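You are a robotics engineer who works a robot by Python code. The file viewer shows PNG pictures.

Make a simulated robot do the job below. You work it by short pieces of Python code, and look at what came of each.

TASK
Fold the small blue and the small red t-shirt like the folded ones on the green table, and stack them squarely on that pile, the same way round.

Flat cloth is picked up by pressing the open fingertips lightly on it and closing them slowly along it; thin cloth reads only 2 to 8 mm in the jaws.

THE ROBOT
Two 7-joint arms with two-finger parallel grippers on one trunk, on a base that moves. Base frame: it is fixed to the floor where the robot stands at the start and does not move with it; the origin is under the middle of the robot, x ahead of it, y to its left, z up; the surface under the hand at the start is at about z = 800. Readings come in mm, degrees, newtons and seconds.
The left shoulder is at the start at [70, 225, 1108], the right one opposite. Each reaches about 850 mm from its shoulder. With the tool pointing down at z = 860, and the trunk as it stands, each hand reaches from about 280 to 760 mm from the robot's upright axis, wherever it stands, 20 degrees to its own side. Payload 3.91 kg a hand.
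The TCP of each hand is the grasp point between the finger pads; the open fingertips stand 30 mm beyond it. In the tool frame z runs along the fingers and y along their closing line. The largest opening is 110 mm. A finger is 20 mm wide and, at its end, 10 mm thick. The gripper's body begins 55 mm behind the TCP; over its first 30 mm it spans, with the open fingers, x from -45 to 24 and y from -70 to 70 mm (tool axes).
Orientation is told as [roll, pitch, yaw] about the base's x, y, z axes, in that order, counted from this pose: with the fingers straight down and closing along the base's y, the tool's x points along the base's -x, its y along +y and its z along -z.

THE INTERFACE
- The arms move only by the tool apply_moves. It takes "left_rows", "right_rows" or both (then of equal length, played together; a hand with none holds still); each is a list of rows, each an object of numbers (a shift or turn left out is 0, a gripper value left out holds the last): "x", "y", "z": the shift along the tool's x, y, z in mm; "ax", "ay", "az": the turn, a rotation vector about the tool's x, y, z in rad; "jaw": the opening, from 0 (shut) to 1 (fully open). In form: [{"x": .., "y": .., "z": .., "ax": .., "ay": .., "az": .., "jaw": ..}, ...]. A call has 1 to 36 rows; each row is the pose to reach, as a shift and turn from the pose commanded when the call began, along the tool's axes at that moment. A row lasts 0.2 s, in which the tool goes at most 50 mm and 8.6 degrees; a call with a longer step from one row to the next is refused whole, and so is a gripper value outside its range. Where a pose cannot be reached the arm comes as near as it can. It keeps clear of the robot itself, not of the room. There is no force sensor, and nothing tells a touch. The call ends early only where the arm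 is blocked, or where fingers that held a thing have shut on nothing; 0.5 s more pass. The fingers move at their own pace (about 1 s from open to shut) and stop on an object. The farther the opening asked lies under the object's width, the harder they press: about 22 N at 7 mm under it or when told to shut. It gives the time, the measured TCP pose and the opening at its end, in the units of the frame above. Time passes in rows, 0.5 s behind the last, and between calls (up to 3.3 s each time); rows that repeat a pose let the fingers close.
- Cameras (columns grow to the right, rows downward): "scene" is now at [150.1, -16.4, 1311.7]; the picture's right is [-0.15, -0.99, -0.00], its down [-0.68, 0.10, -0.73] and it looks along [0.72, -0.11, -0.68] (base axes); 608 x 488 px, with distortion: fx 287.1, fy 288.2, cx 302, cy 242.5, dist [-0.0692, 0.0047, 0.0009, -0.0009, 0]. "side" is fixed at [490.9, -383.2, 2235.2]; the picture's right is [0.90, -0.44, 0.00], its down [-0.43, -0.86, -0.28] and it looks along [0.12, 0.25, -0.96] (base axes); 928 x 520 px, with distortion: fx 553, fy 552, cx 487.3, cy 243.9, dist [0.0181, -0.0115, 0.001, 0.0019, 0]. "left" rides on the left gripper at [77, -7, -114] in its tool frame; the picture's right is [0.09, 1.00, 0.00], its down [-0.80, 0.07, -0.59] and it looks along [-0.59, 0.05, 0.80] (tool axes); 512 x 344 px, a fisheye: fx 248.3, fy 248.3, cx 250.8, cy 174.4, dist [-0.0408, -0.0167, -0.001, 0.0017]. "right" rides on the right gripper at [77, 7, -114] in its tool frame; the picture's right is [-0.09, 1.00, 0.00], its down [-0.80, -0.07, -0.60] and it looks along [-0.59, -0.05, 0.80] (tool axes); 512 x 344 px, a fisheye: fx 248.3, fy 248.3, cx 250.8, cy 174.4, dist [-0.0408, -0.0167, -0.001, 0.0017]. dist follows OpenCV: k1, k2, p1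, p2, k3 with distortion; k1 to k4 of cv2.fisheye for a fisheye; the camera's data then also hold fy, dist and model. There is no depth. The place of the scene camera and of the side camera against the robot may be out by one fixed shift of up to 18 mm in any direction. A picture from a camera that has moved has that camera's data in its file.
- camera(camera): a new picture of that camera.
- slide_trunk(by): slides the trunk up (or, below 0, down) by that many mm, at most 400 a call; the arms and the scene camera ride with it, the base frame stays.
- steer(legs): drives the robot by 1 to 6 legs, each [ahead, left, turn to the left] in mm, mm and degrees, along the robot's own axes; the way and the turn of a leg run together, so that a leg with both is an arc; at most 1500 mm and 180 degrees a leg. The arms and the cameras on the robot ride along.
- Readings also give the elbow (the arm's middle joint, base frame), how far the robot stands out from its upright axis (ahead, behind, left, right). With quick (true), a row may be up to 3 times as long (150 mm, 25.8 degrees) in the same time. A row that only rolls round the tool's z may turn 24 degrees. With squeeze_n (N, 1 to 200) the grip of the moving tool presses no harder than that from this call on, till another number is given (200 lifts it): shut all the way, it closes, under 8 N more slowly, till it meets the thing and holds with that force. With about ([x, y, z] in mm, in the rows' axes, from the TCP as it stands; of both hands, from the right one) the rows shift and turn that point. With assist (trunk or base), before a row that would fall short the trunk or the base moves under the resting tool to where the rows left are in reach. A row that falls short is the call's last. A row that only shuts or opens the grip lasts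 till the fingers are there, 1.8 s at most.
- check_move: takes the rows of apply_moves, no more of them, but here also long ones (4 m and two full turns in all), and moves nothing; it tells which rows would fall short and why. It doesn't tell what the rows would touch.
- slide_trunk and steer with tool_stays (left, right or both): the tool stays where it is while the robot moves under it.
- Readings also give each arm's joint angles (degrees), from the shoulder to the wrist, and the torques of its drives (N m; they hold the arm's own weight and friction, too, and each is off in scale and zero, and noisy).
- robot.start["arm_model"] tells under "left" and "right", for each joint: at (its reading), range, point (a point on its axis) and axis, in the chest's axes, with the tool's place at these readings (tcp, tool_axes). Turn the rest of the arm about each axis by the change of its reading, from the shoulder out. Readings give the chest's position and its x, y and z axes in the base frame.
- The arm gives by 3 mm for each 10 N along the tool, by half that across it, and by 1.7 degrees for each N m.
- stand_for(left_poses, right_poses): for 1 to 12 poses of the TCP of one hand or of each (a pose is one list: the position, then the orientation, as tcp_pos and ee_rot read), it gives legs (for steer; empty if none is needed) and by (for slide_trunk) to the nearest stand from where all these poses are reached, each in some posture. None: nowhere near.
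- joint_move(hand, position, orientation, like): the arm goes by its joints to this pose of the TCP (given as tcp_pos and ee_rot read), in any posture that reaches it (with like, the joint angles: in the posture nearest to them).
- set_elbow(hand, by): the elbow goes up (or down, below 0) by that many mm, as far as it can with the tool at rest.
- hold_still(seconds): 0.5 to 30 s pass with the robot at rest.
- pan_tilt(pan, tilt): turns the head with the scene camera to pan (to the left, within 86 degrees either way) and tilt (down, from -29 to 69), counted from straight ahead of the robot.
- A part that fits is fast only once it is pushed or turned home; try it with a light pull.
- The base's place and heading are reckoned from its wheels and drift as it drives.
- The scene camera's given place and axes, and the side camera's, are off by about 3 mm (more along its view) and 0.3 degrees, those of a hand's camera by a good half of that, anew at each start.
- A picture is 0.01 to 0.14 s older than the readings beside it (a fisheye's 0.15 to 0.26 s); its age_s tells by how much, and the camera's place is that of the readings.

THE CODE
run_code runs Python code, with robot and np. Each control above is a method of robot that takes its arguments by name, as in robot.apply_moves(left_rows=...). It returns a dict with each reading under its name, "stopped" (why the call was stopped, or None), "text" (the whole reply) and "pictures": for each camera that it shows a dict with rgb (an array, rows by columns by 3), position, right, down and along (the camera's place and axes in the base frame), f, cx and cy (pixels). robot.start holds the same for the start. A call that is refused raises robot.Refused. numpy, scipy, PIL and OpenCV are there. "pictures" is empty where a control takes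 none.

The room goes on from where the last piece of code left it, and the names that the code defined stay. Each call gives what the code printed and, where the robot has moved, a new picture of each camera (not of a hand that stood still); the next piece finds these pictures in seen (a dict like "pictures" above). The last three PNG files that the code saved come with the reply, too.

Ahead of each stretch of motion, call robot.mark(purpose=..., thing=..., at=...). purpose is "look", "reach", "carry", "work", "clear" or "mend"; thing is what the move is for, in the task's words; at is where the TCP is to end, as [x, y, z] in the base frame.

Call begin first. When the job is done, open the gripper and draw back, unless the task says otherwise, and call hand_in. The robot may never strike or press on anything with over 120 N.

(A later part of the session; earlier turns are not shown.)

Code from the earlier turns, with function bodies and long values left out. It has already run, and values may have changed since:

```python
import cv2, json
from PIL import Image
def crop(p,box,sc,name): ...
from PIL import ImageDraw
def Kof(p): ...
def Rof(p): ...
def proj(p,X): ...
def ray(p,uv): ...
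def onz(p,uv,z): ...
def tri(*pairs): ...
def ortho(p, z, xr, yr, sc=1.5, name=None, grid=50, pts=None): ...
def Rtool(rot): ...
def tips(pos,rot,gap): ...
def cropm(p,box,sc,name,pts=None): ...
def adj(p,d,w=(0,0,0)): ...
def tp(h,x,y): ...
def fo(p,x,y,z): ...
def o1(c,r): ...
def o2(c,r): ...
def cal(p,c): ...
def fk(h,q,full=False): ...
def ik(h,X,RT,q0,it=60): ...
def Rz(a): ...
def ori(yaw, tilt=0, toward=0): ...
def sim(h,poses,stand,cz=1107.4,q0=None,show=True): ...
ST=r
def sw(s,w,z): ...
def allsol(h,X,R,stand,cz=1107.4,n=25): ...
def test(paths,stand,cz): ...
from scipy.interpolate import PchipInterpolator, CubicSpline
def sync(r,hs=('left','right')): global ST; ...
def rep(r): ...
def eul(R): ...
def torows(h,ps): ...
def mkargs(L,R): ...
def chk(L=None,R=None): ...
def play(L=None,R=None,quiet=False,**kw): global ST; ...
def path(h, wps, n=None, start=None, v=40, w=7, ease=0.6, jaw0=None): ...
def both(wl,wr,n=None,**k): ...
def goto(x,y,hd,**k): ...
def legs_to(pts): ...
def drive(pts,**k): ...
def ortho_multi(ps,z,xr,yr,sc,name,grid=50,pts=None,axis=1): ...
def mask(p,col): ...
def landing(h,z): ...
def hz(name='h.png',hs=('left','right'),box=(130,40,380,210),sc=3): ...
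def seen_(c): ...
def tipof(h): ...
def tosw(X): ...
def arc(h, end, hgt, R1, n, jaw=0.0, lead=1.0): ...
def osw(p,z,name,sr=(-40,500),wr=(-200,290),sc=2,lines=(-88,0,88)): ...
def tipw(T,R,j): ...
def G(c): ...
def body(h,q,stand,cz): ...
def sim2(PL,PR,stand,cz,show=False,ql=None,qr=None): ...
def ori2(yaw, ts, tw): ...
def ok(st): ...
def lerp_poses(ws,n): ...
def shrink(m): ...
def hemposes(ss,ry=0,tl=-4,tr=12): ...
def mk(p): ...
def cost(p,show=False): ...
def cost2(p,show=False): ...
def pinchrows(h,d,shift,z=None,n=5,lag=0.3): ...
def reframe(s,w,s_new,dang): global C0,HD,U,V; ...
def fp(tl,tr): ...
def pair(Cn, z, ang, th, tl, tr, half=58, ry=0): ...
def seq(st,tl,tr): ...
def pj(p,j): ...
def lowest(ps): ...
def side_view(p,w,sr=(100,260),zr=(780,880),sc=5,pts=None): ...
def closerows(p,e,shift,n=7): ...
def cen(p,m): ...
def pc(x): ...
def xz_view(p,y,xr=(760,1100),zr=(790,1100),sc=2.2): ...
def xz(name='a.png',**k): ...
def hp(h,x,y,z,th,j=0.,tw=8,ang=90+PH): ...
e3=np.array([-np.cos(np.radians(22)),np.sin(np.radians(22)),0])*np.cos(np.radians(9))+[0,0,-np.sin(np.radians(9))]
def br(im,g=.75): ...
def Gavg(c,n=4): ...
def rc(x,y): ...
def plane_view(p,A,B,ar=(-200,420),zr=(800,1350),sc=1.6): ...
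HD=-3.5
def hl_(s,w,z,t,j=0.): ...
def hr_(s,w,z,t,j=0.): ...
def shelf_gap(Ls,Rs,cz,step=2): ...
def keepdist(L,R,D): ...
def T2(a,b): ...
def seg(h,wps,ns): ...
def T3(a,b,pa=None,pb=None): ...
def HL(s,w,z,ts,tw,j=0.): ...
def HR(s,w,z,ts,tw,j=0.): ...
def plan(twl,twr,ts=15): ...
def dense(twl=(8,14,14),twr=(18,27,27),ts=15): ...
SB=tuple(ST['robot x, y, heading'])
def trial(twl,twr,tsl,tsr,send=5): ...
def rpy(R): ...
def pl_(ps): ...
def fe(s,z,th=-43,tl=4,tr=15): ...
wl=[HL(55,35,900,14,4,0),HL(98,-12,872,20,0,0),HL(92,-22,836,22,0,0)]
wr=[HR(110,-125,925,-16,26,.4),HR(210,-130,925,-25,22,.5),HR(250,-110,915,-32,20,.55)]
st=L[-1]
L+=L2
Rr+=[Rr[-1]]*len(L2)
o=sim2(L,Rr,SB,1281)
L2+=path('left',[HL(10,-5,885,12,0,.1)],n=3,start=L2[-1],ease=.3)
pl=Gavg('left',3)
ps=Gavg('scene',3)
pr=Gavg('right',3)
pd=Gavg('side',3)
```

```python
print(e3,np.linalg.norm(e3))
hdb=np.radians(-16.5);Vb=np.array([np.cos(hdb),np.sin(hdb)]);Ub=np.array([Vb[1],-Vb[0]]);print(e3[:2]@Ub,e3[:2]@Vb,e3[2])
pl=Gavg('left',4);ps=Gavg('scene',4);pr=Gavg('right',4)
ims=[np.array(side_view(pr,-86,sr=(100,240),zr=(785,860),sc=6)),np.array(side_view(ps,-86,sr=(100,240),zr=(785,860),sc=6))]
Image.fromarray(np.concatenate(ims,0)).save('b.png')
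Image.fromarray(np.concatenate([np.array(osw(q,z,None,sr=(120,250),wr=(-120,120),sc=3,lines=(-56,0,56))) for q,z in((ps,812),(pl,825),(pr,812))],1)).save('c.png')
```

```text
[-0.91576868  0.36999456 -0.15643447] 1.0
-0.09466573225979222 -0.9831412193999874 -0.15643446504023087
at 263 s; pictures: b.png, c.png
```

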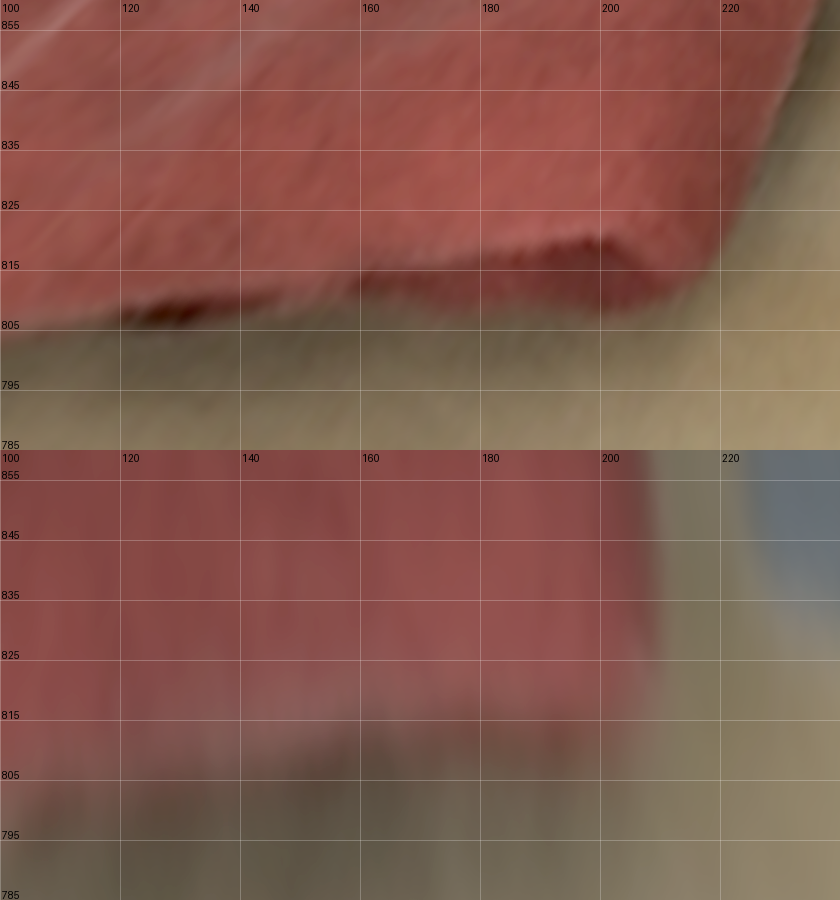

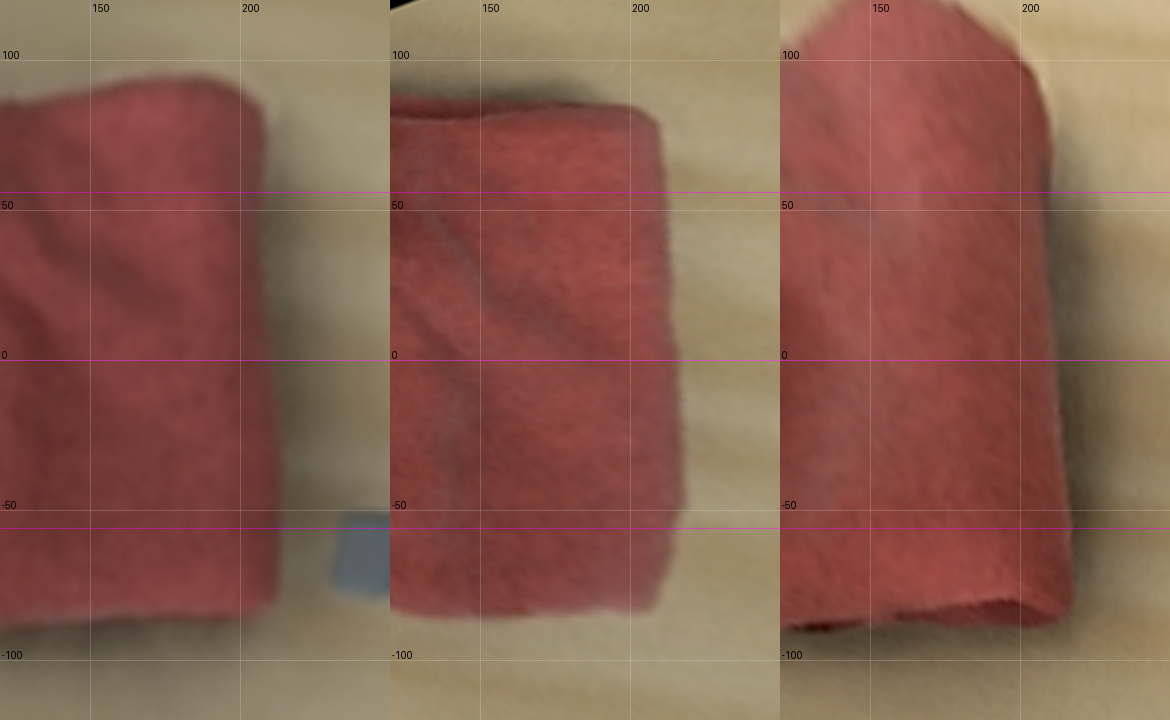

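```python
c=sw(152,-420,0);print(c,ok(c))
robot.mark(purpose="reach",thing="folded end of the small red t-shirt",at=[float(v) for v in sw(235,0,890)])
drive([(c[0],c[1],-38.4)])
SB=tuple(ST['robot x, y, heading'])
print(tosw(tipof('left')),tosw(tipof('right')))
ps=Gavg('scene',4);osw(ps,812,'b.png',sr=(-40,280),wr=(-130,130),sc=3,lines=(-86,0,86))
```

```text
[ 115.34327528 -472.89797326    0.        ] 392.90585495585196
t 265.0 stopped None base [114.0, -470.7, -38.3] chest [117.9, -471.9, 1281.1]
left [531.1, -400.2, 914.5] [11.9, 0.1, -176.1] gap 10.9 d [0. 0. 0.] q [76, 99, -105, 136, -55, -16, -19] el [471.0, -84.0, 1283.0]
right [433.1, -668.0, 939.2] [33.6, -16.9, -7.1] gap 58.7 d [0. 0. 0.] q [57, 36, -77, 110, -59, -8, 115] el [102.0, -949.0, 1146.0]
[113.2  -0.3] [ 352.8 -105.6]
at 265 s; pictures: scene, right, left, side, b.png
```

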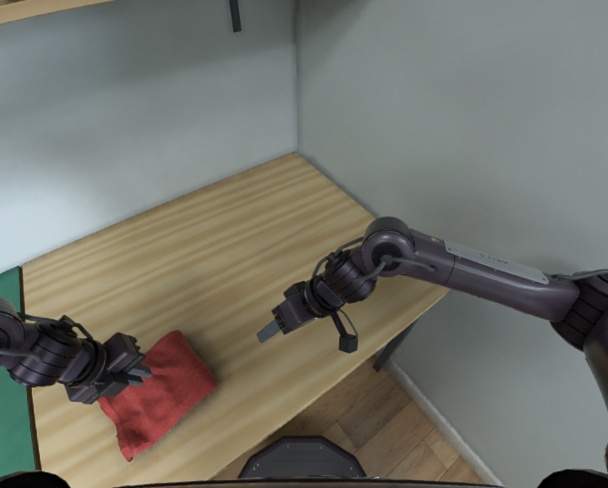

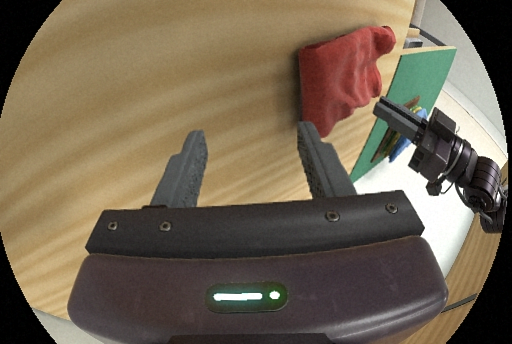

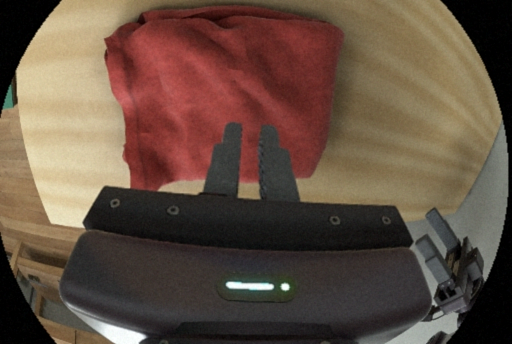

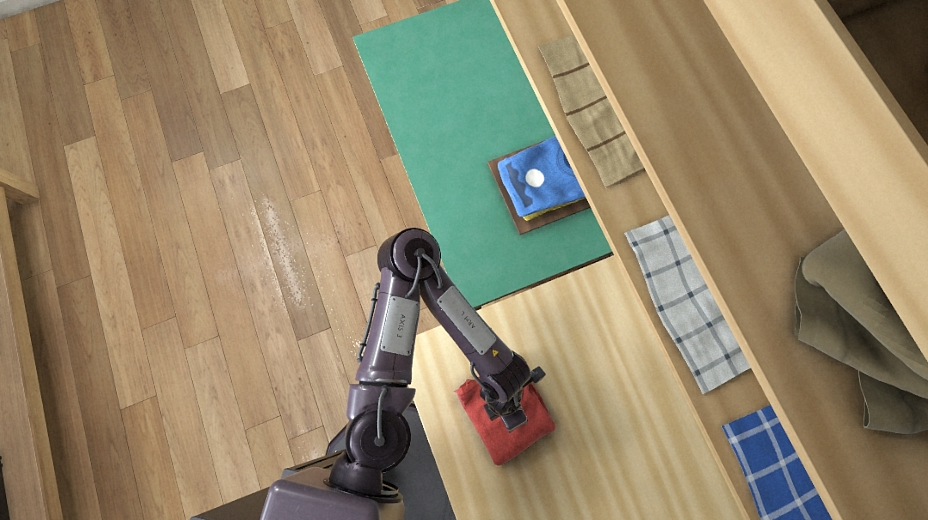

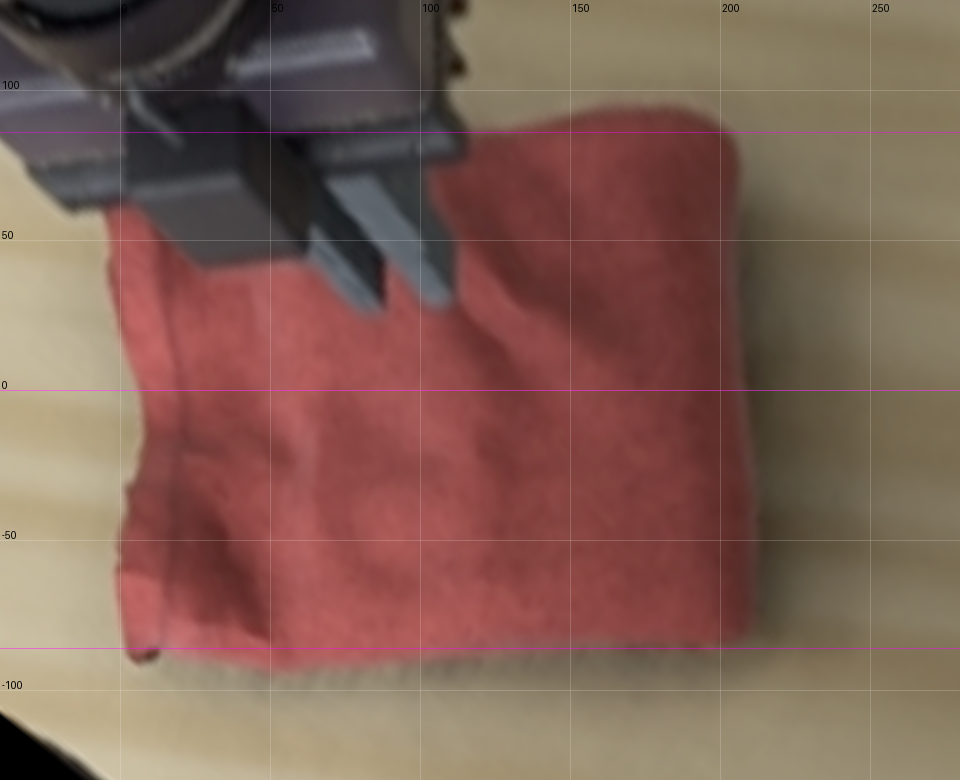

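```python
AG=HD+2.5;J=64/110
def fe(s,z,th=-43,tl=4,tr=15,j=J,wc=1):
    a,b=pair(sw(s,wc,0)[:2],z,AG,th,tl,tr,56);return pj(a,j),pj(b,j)
p1=fe(205,895,-32);p2=fe(208,858);p3=fe(203,834)
L,Rr=both([p1[0],p2[0],p3[0]],[pj(HR(270,-75,895,-38,17),J),p2[1],p3[1]],n=16,ease=.6)
r=chk(L,Rr);QL=ST['left_joint angles'];QR=ST['right_joint angles'];o=sim2(L,Rr,SB,1281);print(o);print(np.round(lowest(L)),np.round(lowest(Rr)))
if r['text'].startswith('every row') and min(d for a,b,d in o)>15:
    play(L,Rr);hz(box=(130,20,400,220),sc=3)
```

```text
every row is in reach
[(0, 0, 187), (0, 0, 171), (0, 0, 152), (0, 0, 132), (0, 0, 111), (0, 0, 93), (0, 0, 78), (0, 0, 68), (0, 0, 61), (0, 0, 55), (0, 0, 48), (0, 0, 45), (0, 0, 33), (0, 0, 26), (0, 0, 27), (0, 0, 29)]
[883. 884. 885. 888. 887. 886. 884. 881. 878. 875. 872. 862. 845. 829.
 816. 805.] [890. 889. 887. 884. 881. 876. 871. 865. 859. 851. 843. 835. 827. 818.
 810. 804.]
t 268.6 stopped None base [113.9, -470.6, -38.2] chest [119.1, -472.8, 1280.2]
left [594.8, -510.3, 855.8] [-42.9, 2.9, -176.3] gap 64.0 d [ 0.2 -0.  -0.1] q [92, 7, -146, 76, -79, 26, 13] el [560.0, -501.0, 1273.0]
right [477.7, -522.2, 855.0] [44.0, -10.9, -4.1] gap 64.7 d [ 0.1  0.3 -0.2] q [50, 10, -85, 84, -51, -3, 108] el [190.0, -857.0, 1088.0]
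EXTRA ["left joints allow a turn about the tool's z of: [180.0, -160.0]", "right joints allow a turn about the tool's z of: [90.0, -330.0]"]
at 269 s; pictures: scene, right, left, side, h.png
```

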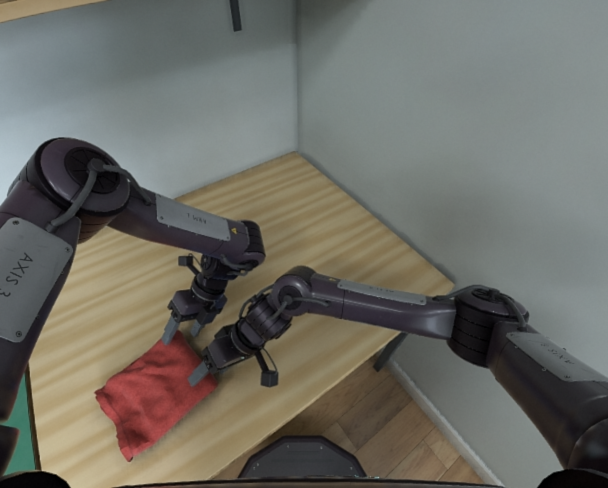

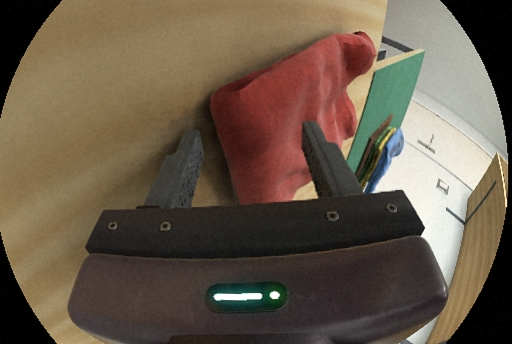

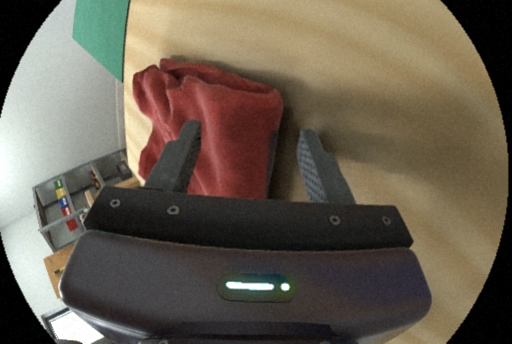

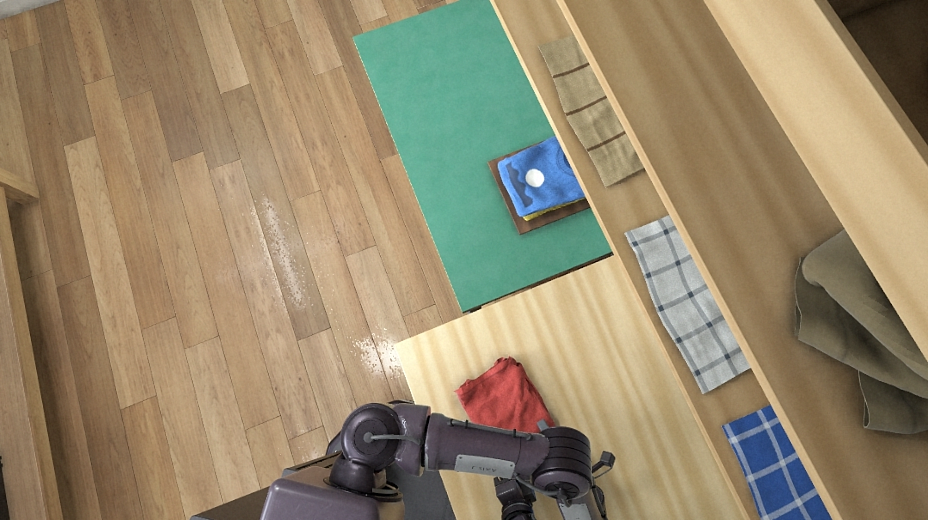

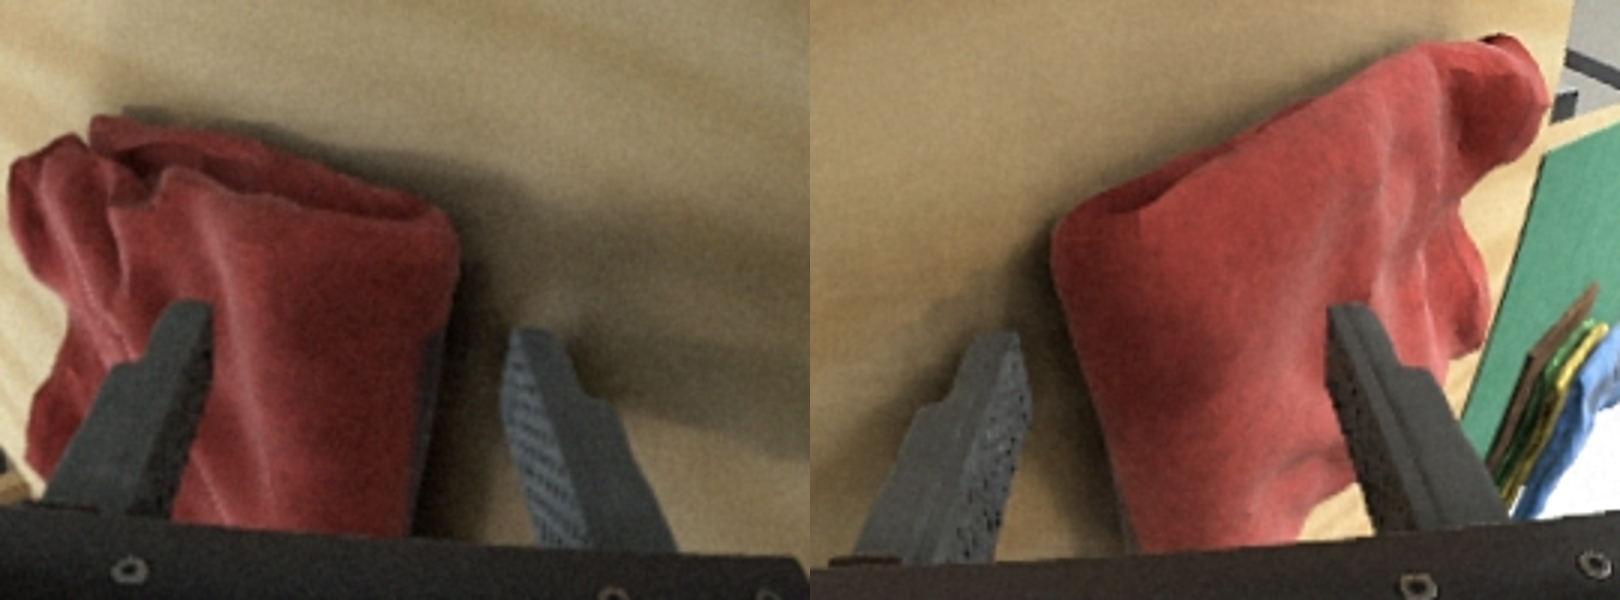

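```python
pa=fe(196,831.5);pb=fe(172,831)
L,Rr=both([pa[0],pb[0]],[pa[1],pb[1]],n=5,ease=.5)
print(np.round(lowest(L),1),np.round(lowest(Rr),1))
robot.mark(purpose="reach",thing="folded end of the small red t-shirt",at=[float(v) for v in L[-1][0]])
play(L,Rr);hz(box=(130,20,400,220),sc=3)
```

```text
[802.9 802.2 802.  801.9 801.8] [801.5 800.8 800.6 800.5 800.5]
t 270.5 stopped None base [113.9, -470.6, -38.2] chest [118.8, -472.3, 1280.7]
left [592.5, -478.9, 853.2] [-42.8, 2.9, -176.3] gap 64.0 d [-0.1  0.4  0.3] q [93, 12, -146, 83, -77, 22, 15] el [573.0, -480.0, 1278.0]
right [475.6, -491.6, 851.7] [44.0, -10.9, -4.0] gap 64.4 d [ 0.1 -0.  -0.5] q [48, 7, -86, 82, -49, -6, 109] el [197.0, -840.0, 1081.0]
EXTRA ["left joints allow a turn about the tool's z of: [180.0, -160.0]", "right joints allow a turn about the tool's z of: [90.0, -170.0]"]
at 271 s; pictures: scene, right, left, side, h.png
```

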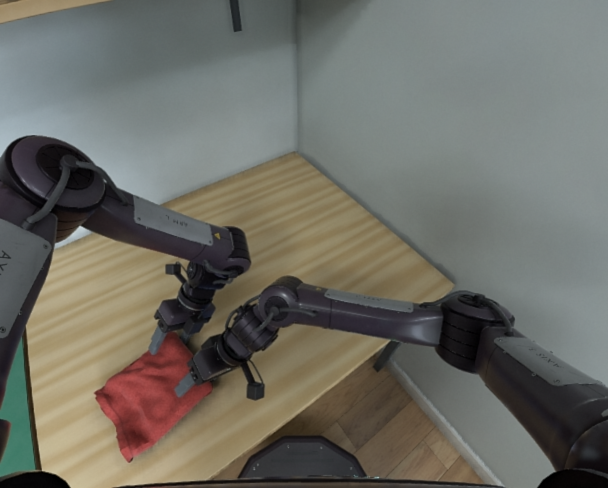

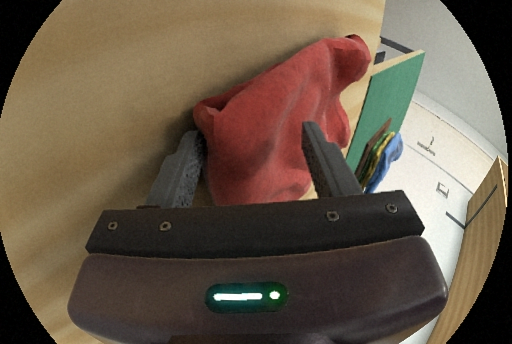

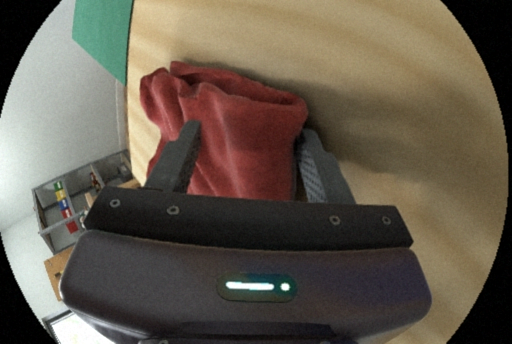

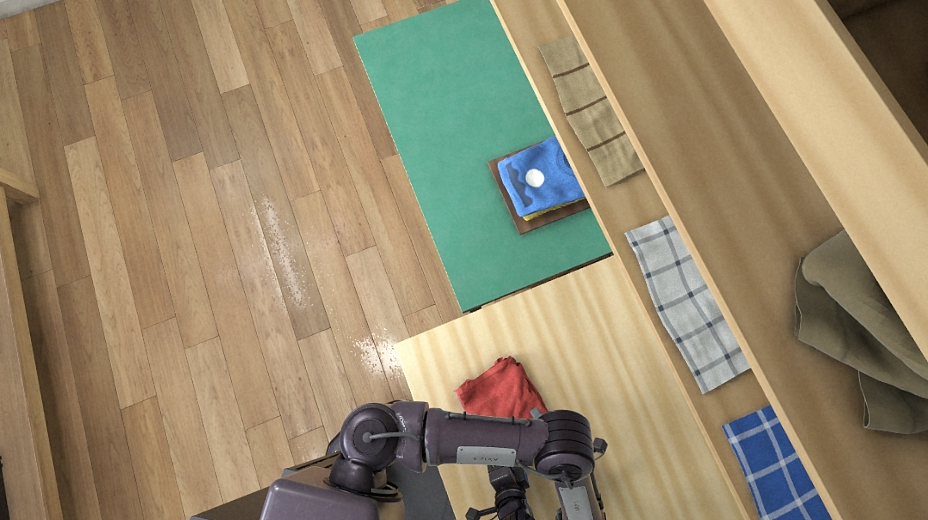

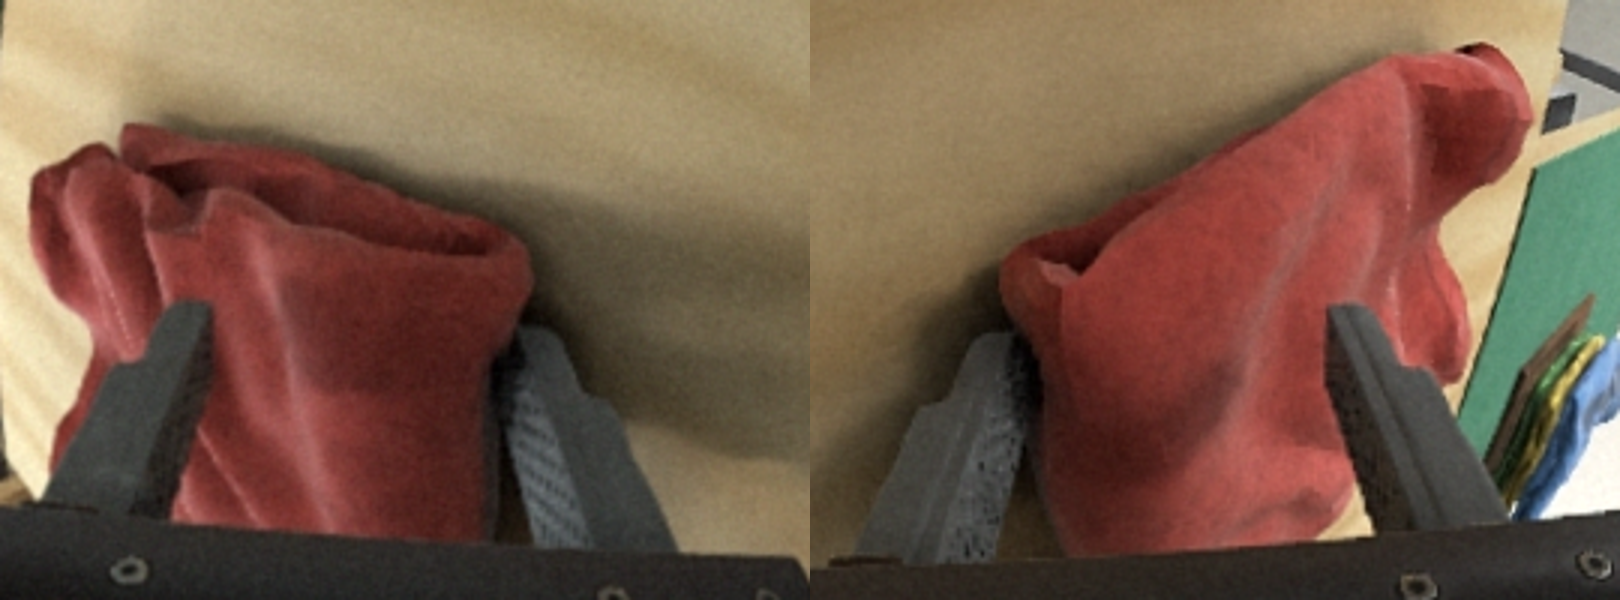

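```python
ag=np.radians(AG);u_=np.array([np.sin(ag),-np.cos(ag)])
e3=np.r_[u_*np.cos(np.radians(43)),-np.sin(np.radians(43))]
L=closerows(pb[0],e3,17);Rr=closerows(pb[1],e3,17)
print(np.round(lowest(L),1),np.round(lowest(Rr),1))
play(L,Rr);hz(box=(130,20,400,220),sc=3)
print(tosw(tipof('left')),tipof('left')[2])
```

```text
[803.8 805.1 806.4 807.7 809.  810.2 813.5 812.1 812.1] [802.5 803.7 805.  806.3 807.6 808.9 812.1 810.7 810.7]
t 272.9 stopped None base [113.9, -470.6, -38.2] chest [118.8, -472.4, 1280.7]
left [594.2, -491.1, 841.5] [-43.2, 2.9, -176.2] gap 8.2 d [0.3 0.6 0.2] q [90, 9, -147, 77, -77, 23, 14] el [565.0, -492.0, 1265.0]
right [477.1, -504.7, 840.2] [44.2, -10.8, -4.1] gap 8.9 d [ 0.2 -0.7 -0.4] q [48, 8, -86, 81, -49, -4, 107] el [193.0, -843.0, 1080.0]
EXTRA ["left joints allow a turn about the tool's z of: [180.0, -160.0]", "right joints allow a turn about the tool's z of: [90.0, -170.0]"]
[182.   57.5] 819.4060278789375
at 273 s; pictures: scene, right, left, side, h.png
```

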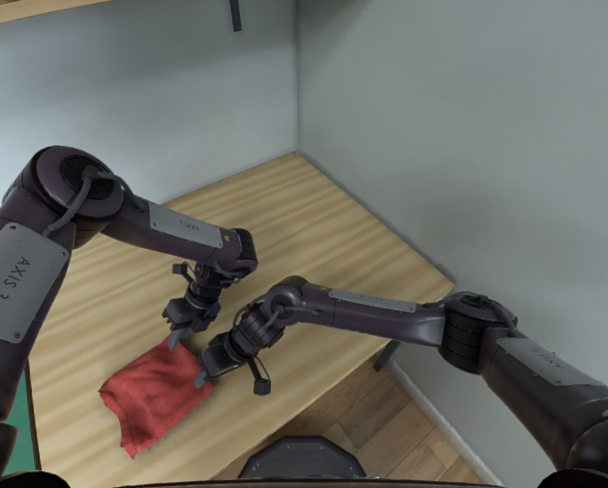

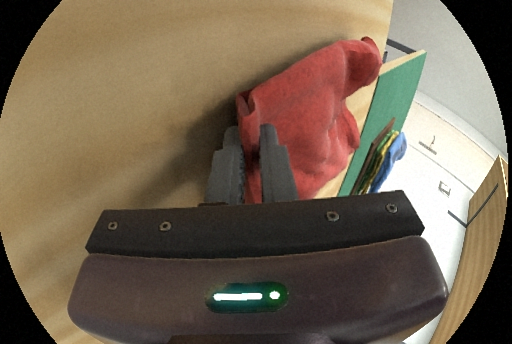

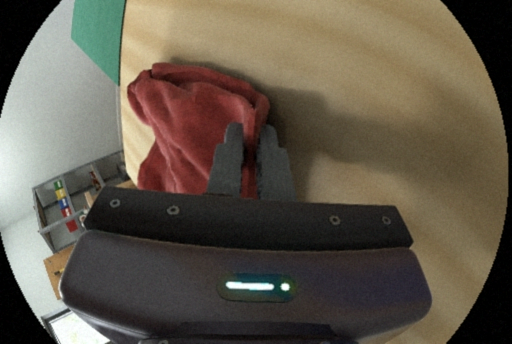

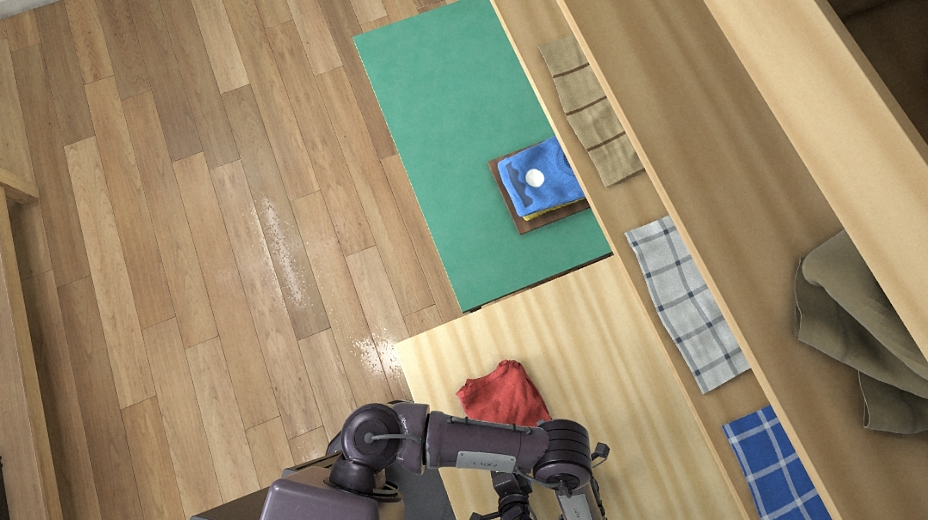

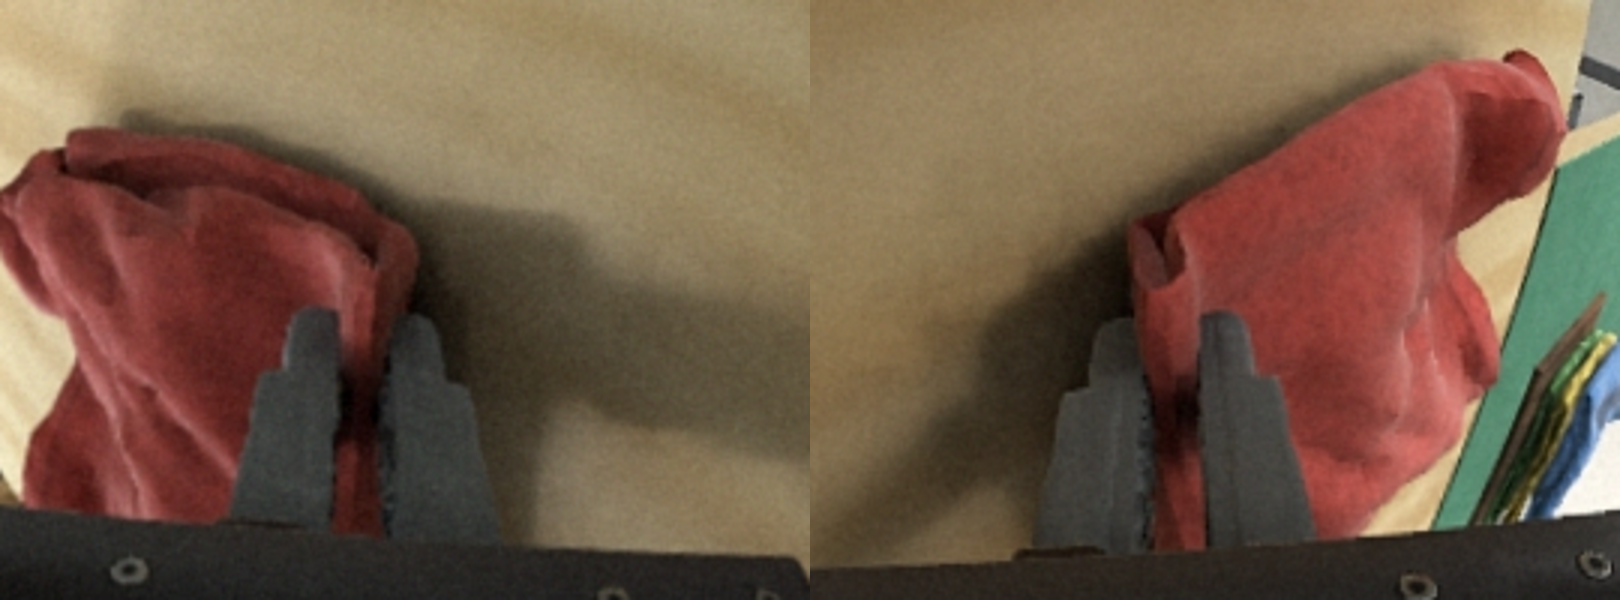

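```python
def pairpath(keys,n,ease=.5,half=56):
    K=np.array(keys,float)
    d=np.maximum.reduce([np.linalg.norm(np.diff(K[:,:3],axis=0),axis=1)/38,np.sqrt((np.diff(K[:,3:5],axis=0)**2).sum(1))/6])+1e-3
    T=np.r_[0,np.cumsum(d)];u=np.arange(1,n+1)/n;u=(1-ease)*u+ease*(.5-.5*np.cos(np.pi*u))
    Q=PchipInterpolator(T,K)(np.clip(u*T[-1],0,T[-1]));o=[pair(q[:2],q[2],q[3],q[4],q[5],q[6],half) for q in Q]
    return [a for a,b in o],[b for a,b in o]
c0=(tipof('left')+tipof('right'))/2;hd=SB[2];fw=np.array([np.cos(np.radians(hd)),np.sin(np.radians(hd))]);cc=np.array(SB[:2])+480*fw
keys=[[*c0,AG,-43,4,15],[*sw(172,1,872),AG,-38,4,15],[*sw(150,1,950),AG+1,-27,4,16],[*sw(150,0,1025),AG+6,-12,3,17],[*sw(270,-15,1080),AG+22,6,-2,15],[*cc,1100,hd+90,28,-10,10]]
L,Rr=pairpath(keys,27)
r=chk(L,Rr);QL=ST['left_joint angles'];QR=ST['right_joint angles'];o=sim2(L,Rr,SB,1281);print(o)
```

```text
every row is in reach
[(0, 0, 33), (0, 0, 33), (0, 0, 32), (0, 0, 31), (0, 0, 31), (0, 0, 31), (0, 0, 31), (0, 0, 33), (0, 0, 37), (0, 0, 42), (0, 0, 47), (0, 0, 48), (0, 0, 49), (0, 0, 50), (0, 0, 52), (0, 0, 53), (0, 0, 54), (0, 0, 55), (0, 0, 56), (0, 0, 56), (0, 0, 57), (0, 0, 58), (0, 0, 58), (0, 0, 59), (0, 0, 59), (0, 0, 59), (0, 0, 60)]
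at 273 s; pictures: scene, side
```

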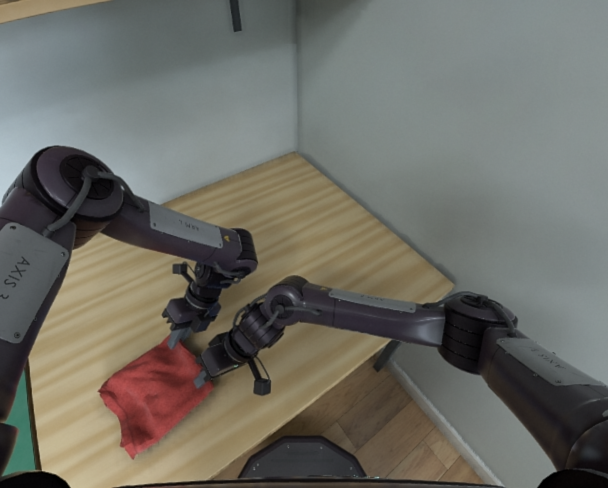

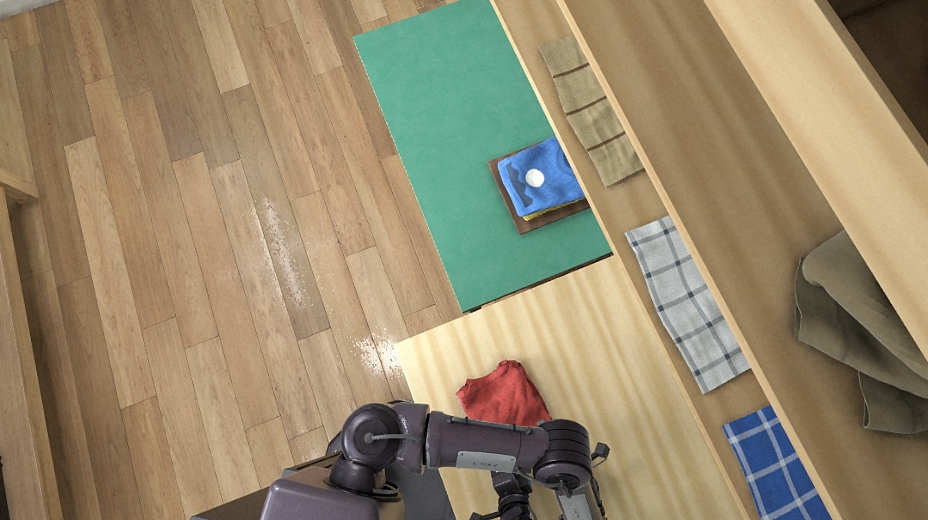

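```python
g=shelf_gap(L,Rr,1281);print(g)
if min(g)>50:
    robot.mark(purpose="carry",thing="folded small red t-shirt",at=[float(v) for v in L[-1][0]])
    play(L,Rr);hz(box=(0,0,512,260),sc=2)
    cropm(Gavg('scene',3),(170,200,440,470),3,'a.png')
```

```text
[174, 147, 125, 119, 132, 155, 149, 150, 155, 148, 139, 133, 130, 132, 132]
t 279.7 stopped None base [113.9, -470.6, -38.3] chest [117.9, -472.9, 1280.9]
left [517.1, -710.6, 1125.5] [28.2, -8.5, -133.1] gap 7.9 d [-0.6  1.  -0.6] q [131, 32, -116, 125, -58, -2, 89] el [559.0, -350.0, 1446.0]
right [441.5, -807.5, 1125.2] [-28.2, -9.0, 56.5] gap 8.6 d [-0.4  0.1 -0.9] q [124, 35, -110, 125, -64, -4, 87] el [101.0, -947.0, 1420.0]
EXTRA ["left joints allow a turn about the tool's z of: [270.0, -90.0]", "right joints allow a turn about the tool's z of: [90.0, -270.0]"]
at 281 s; pictures: scene, right, left, side, a.png
```

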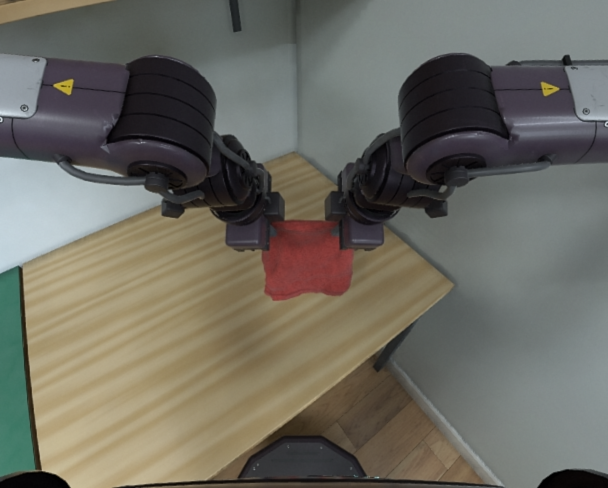

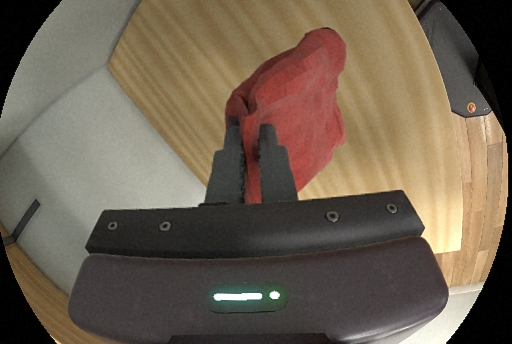

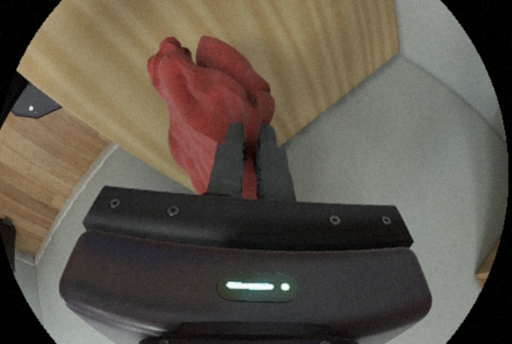

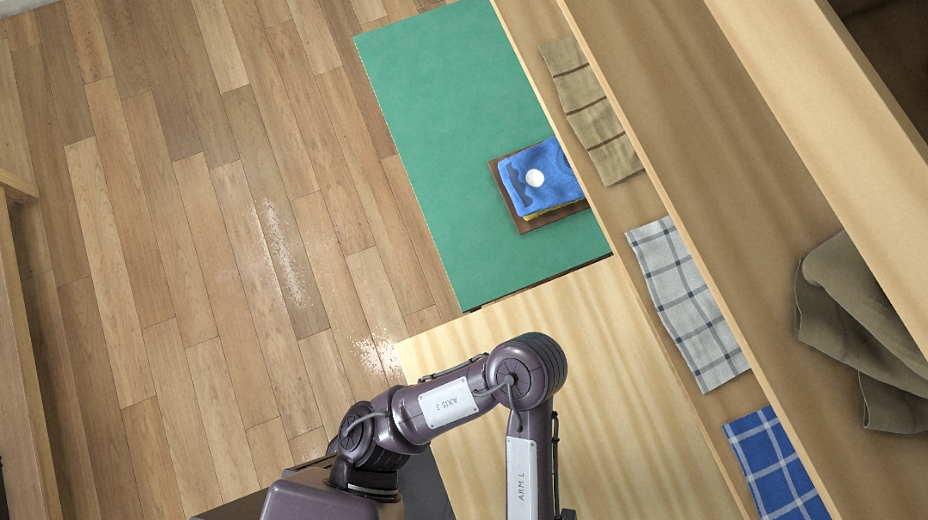

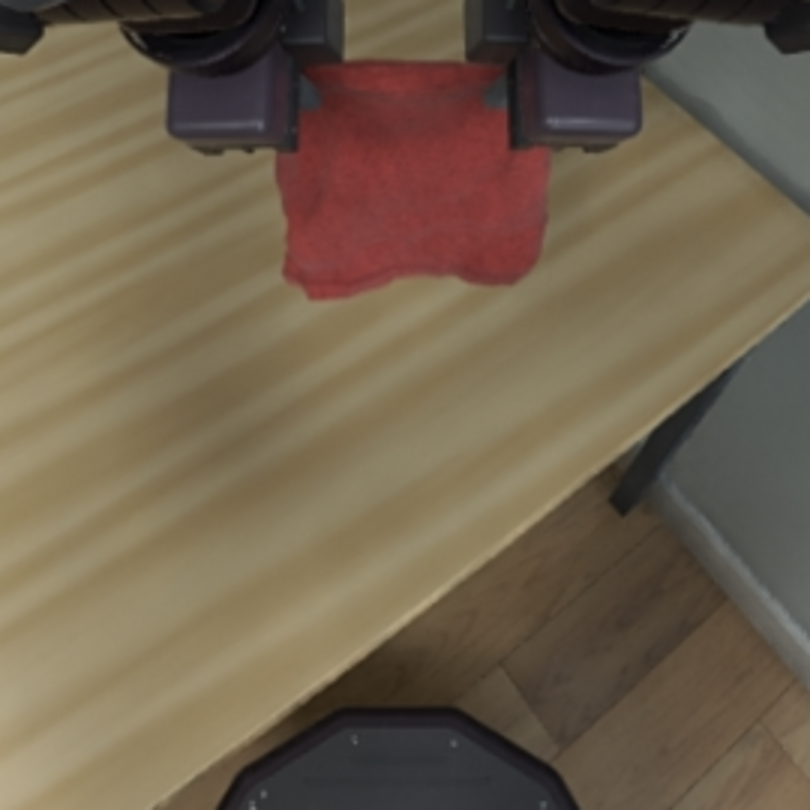

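```python
robot.mark(purpose="carry",thing="folded small red t-shirt to the pile",at=[712.,84.,1126.])
drive([(48,-345,-24),(35,-100,-10),(120,80,-6),(235,120,-4.5)])
hz(box=(0,0,512,260),sc=2)
```

```text
t 286.7 stopped None base [228.9, 123.3, -3.3] chest [235.6, 123.3, 1280.8]
left [699.3, 156.9, 1124.6] [28.3, -8.7, -98.3] gap 7.6 d [0. 0. 0.] q [131, 32, -116, 125, -58, -2, 89] el [525.0, 477.0, 1446.0]
right [692.8, 34.0, 1124.6] [-28.3, -8.8, 91.3] gap 8.2 d [0. 0. 0.] q [124, 35, -110, 124, -64, -4, 87] el [492.0, -274.0, 1420.0]
at 287 s; pictures: scene, right, left, side
```

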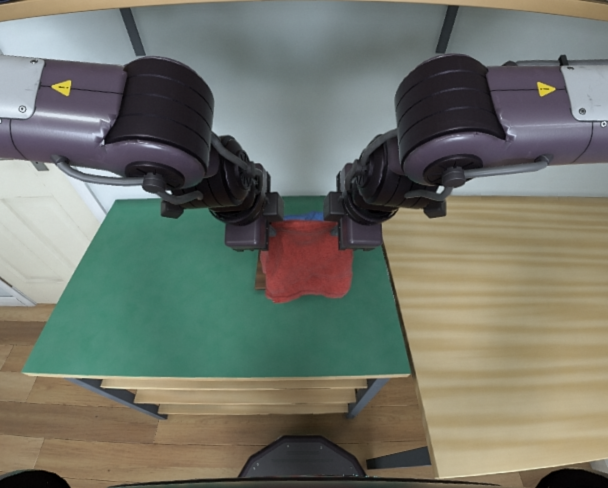

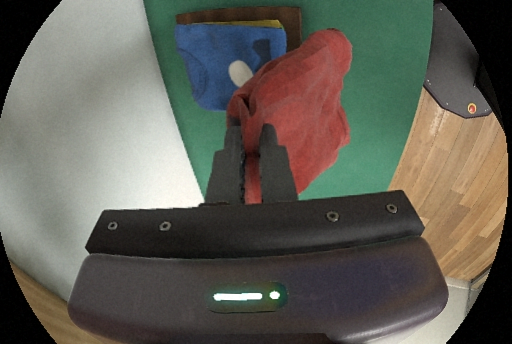

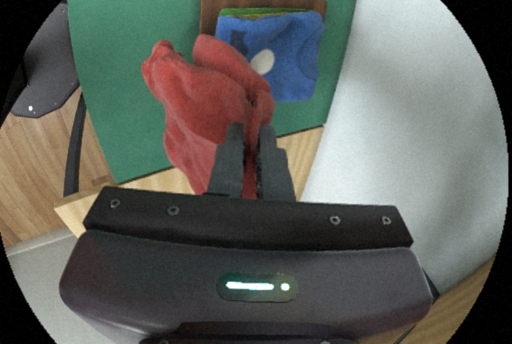

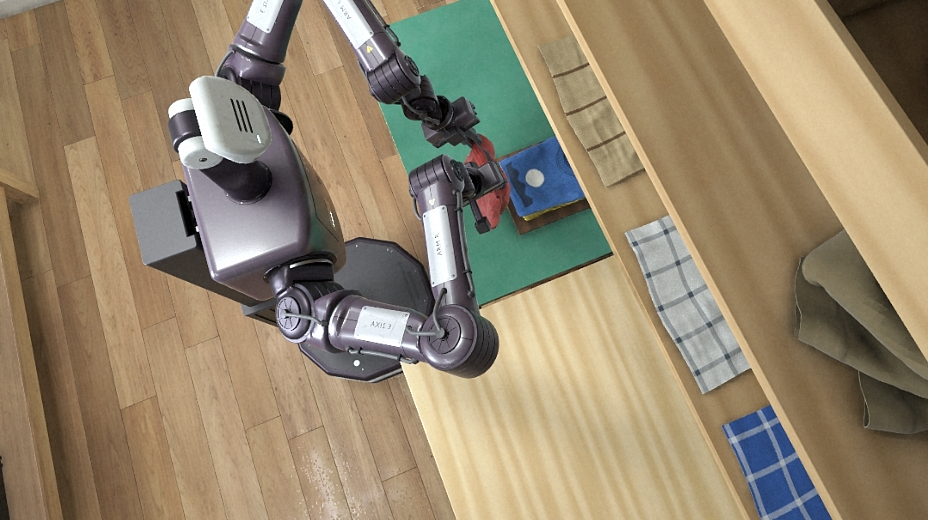

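```python
SB=tuple(ST['robot x, y, heading'])
pl=Gavg('left',5);pr=Gavg('right',5);ps=Gavg('scene',4);pd=Gavg('side',4)
def orth(p,z,xr=(700,1060),yr=(-70,240),sc=2.0):
    xs=np.arange(xr[1],xr[0],-1/sc);ys=np.arange(yr[1],yr[0],-1/sc);Yg,Xg=np.meshgrid(ys,xs)
    uv=proj(p,np.c_[Xg.ravel(),Yg.ravel(),np.full(Xg.size,z)]).astype(np.float32)
    im=cv2.remap(p['rgb'],uv[:,0].reshape(Xg.shape),uv[:,1].reshape(Xg.shape),cv2.INTER_CUBIC);im=(255*(im/255.)**.75).astype(np.uint8)
    I=Image.fromarray(im);D=ImageDraw.Draw(I,'RGBA')
    for x in range(int(np.ceil(xr[0]/50))*50,xr[1],50):
        r_=(xr[1]-x)*sc;D.line([(0,r_),(I.width,r_)],fill=(255,255,255,70));D.text((2,r_-11),str(x),fill=(255,255,255,255))
    for y in range(int(np.ceil(yr[0]/50))*50,yr[1],50):
        c=(yr[1]-y)*sc;D.line([(c,0),(c,I.height)],fill=(255,255,255,70));D.text((c+2,2),str(y),fill=(255,255,255,255))
    D.text((I.width-50,I.height-14),'z%d'%z,fill=(255,255,0,255))
    return np.array(I)
Image.fromarray(np.concatenate([orth(pl,832),orth(pr,832)],1)).save('a.png')
Image.fromarray(np.concatenate([orth(pl,862),orth(pr,862)],1)).save('b.png')
Image.fromarray(np.concatenate([orth(pd,850),orth(ps,865)],1)).save('c.png')
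```

```text
at 289 s; pictures: a.png, b.png, c.png
```

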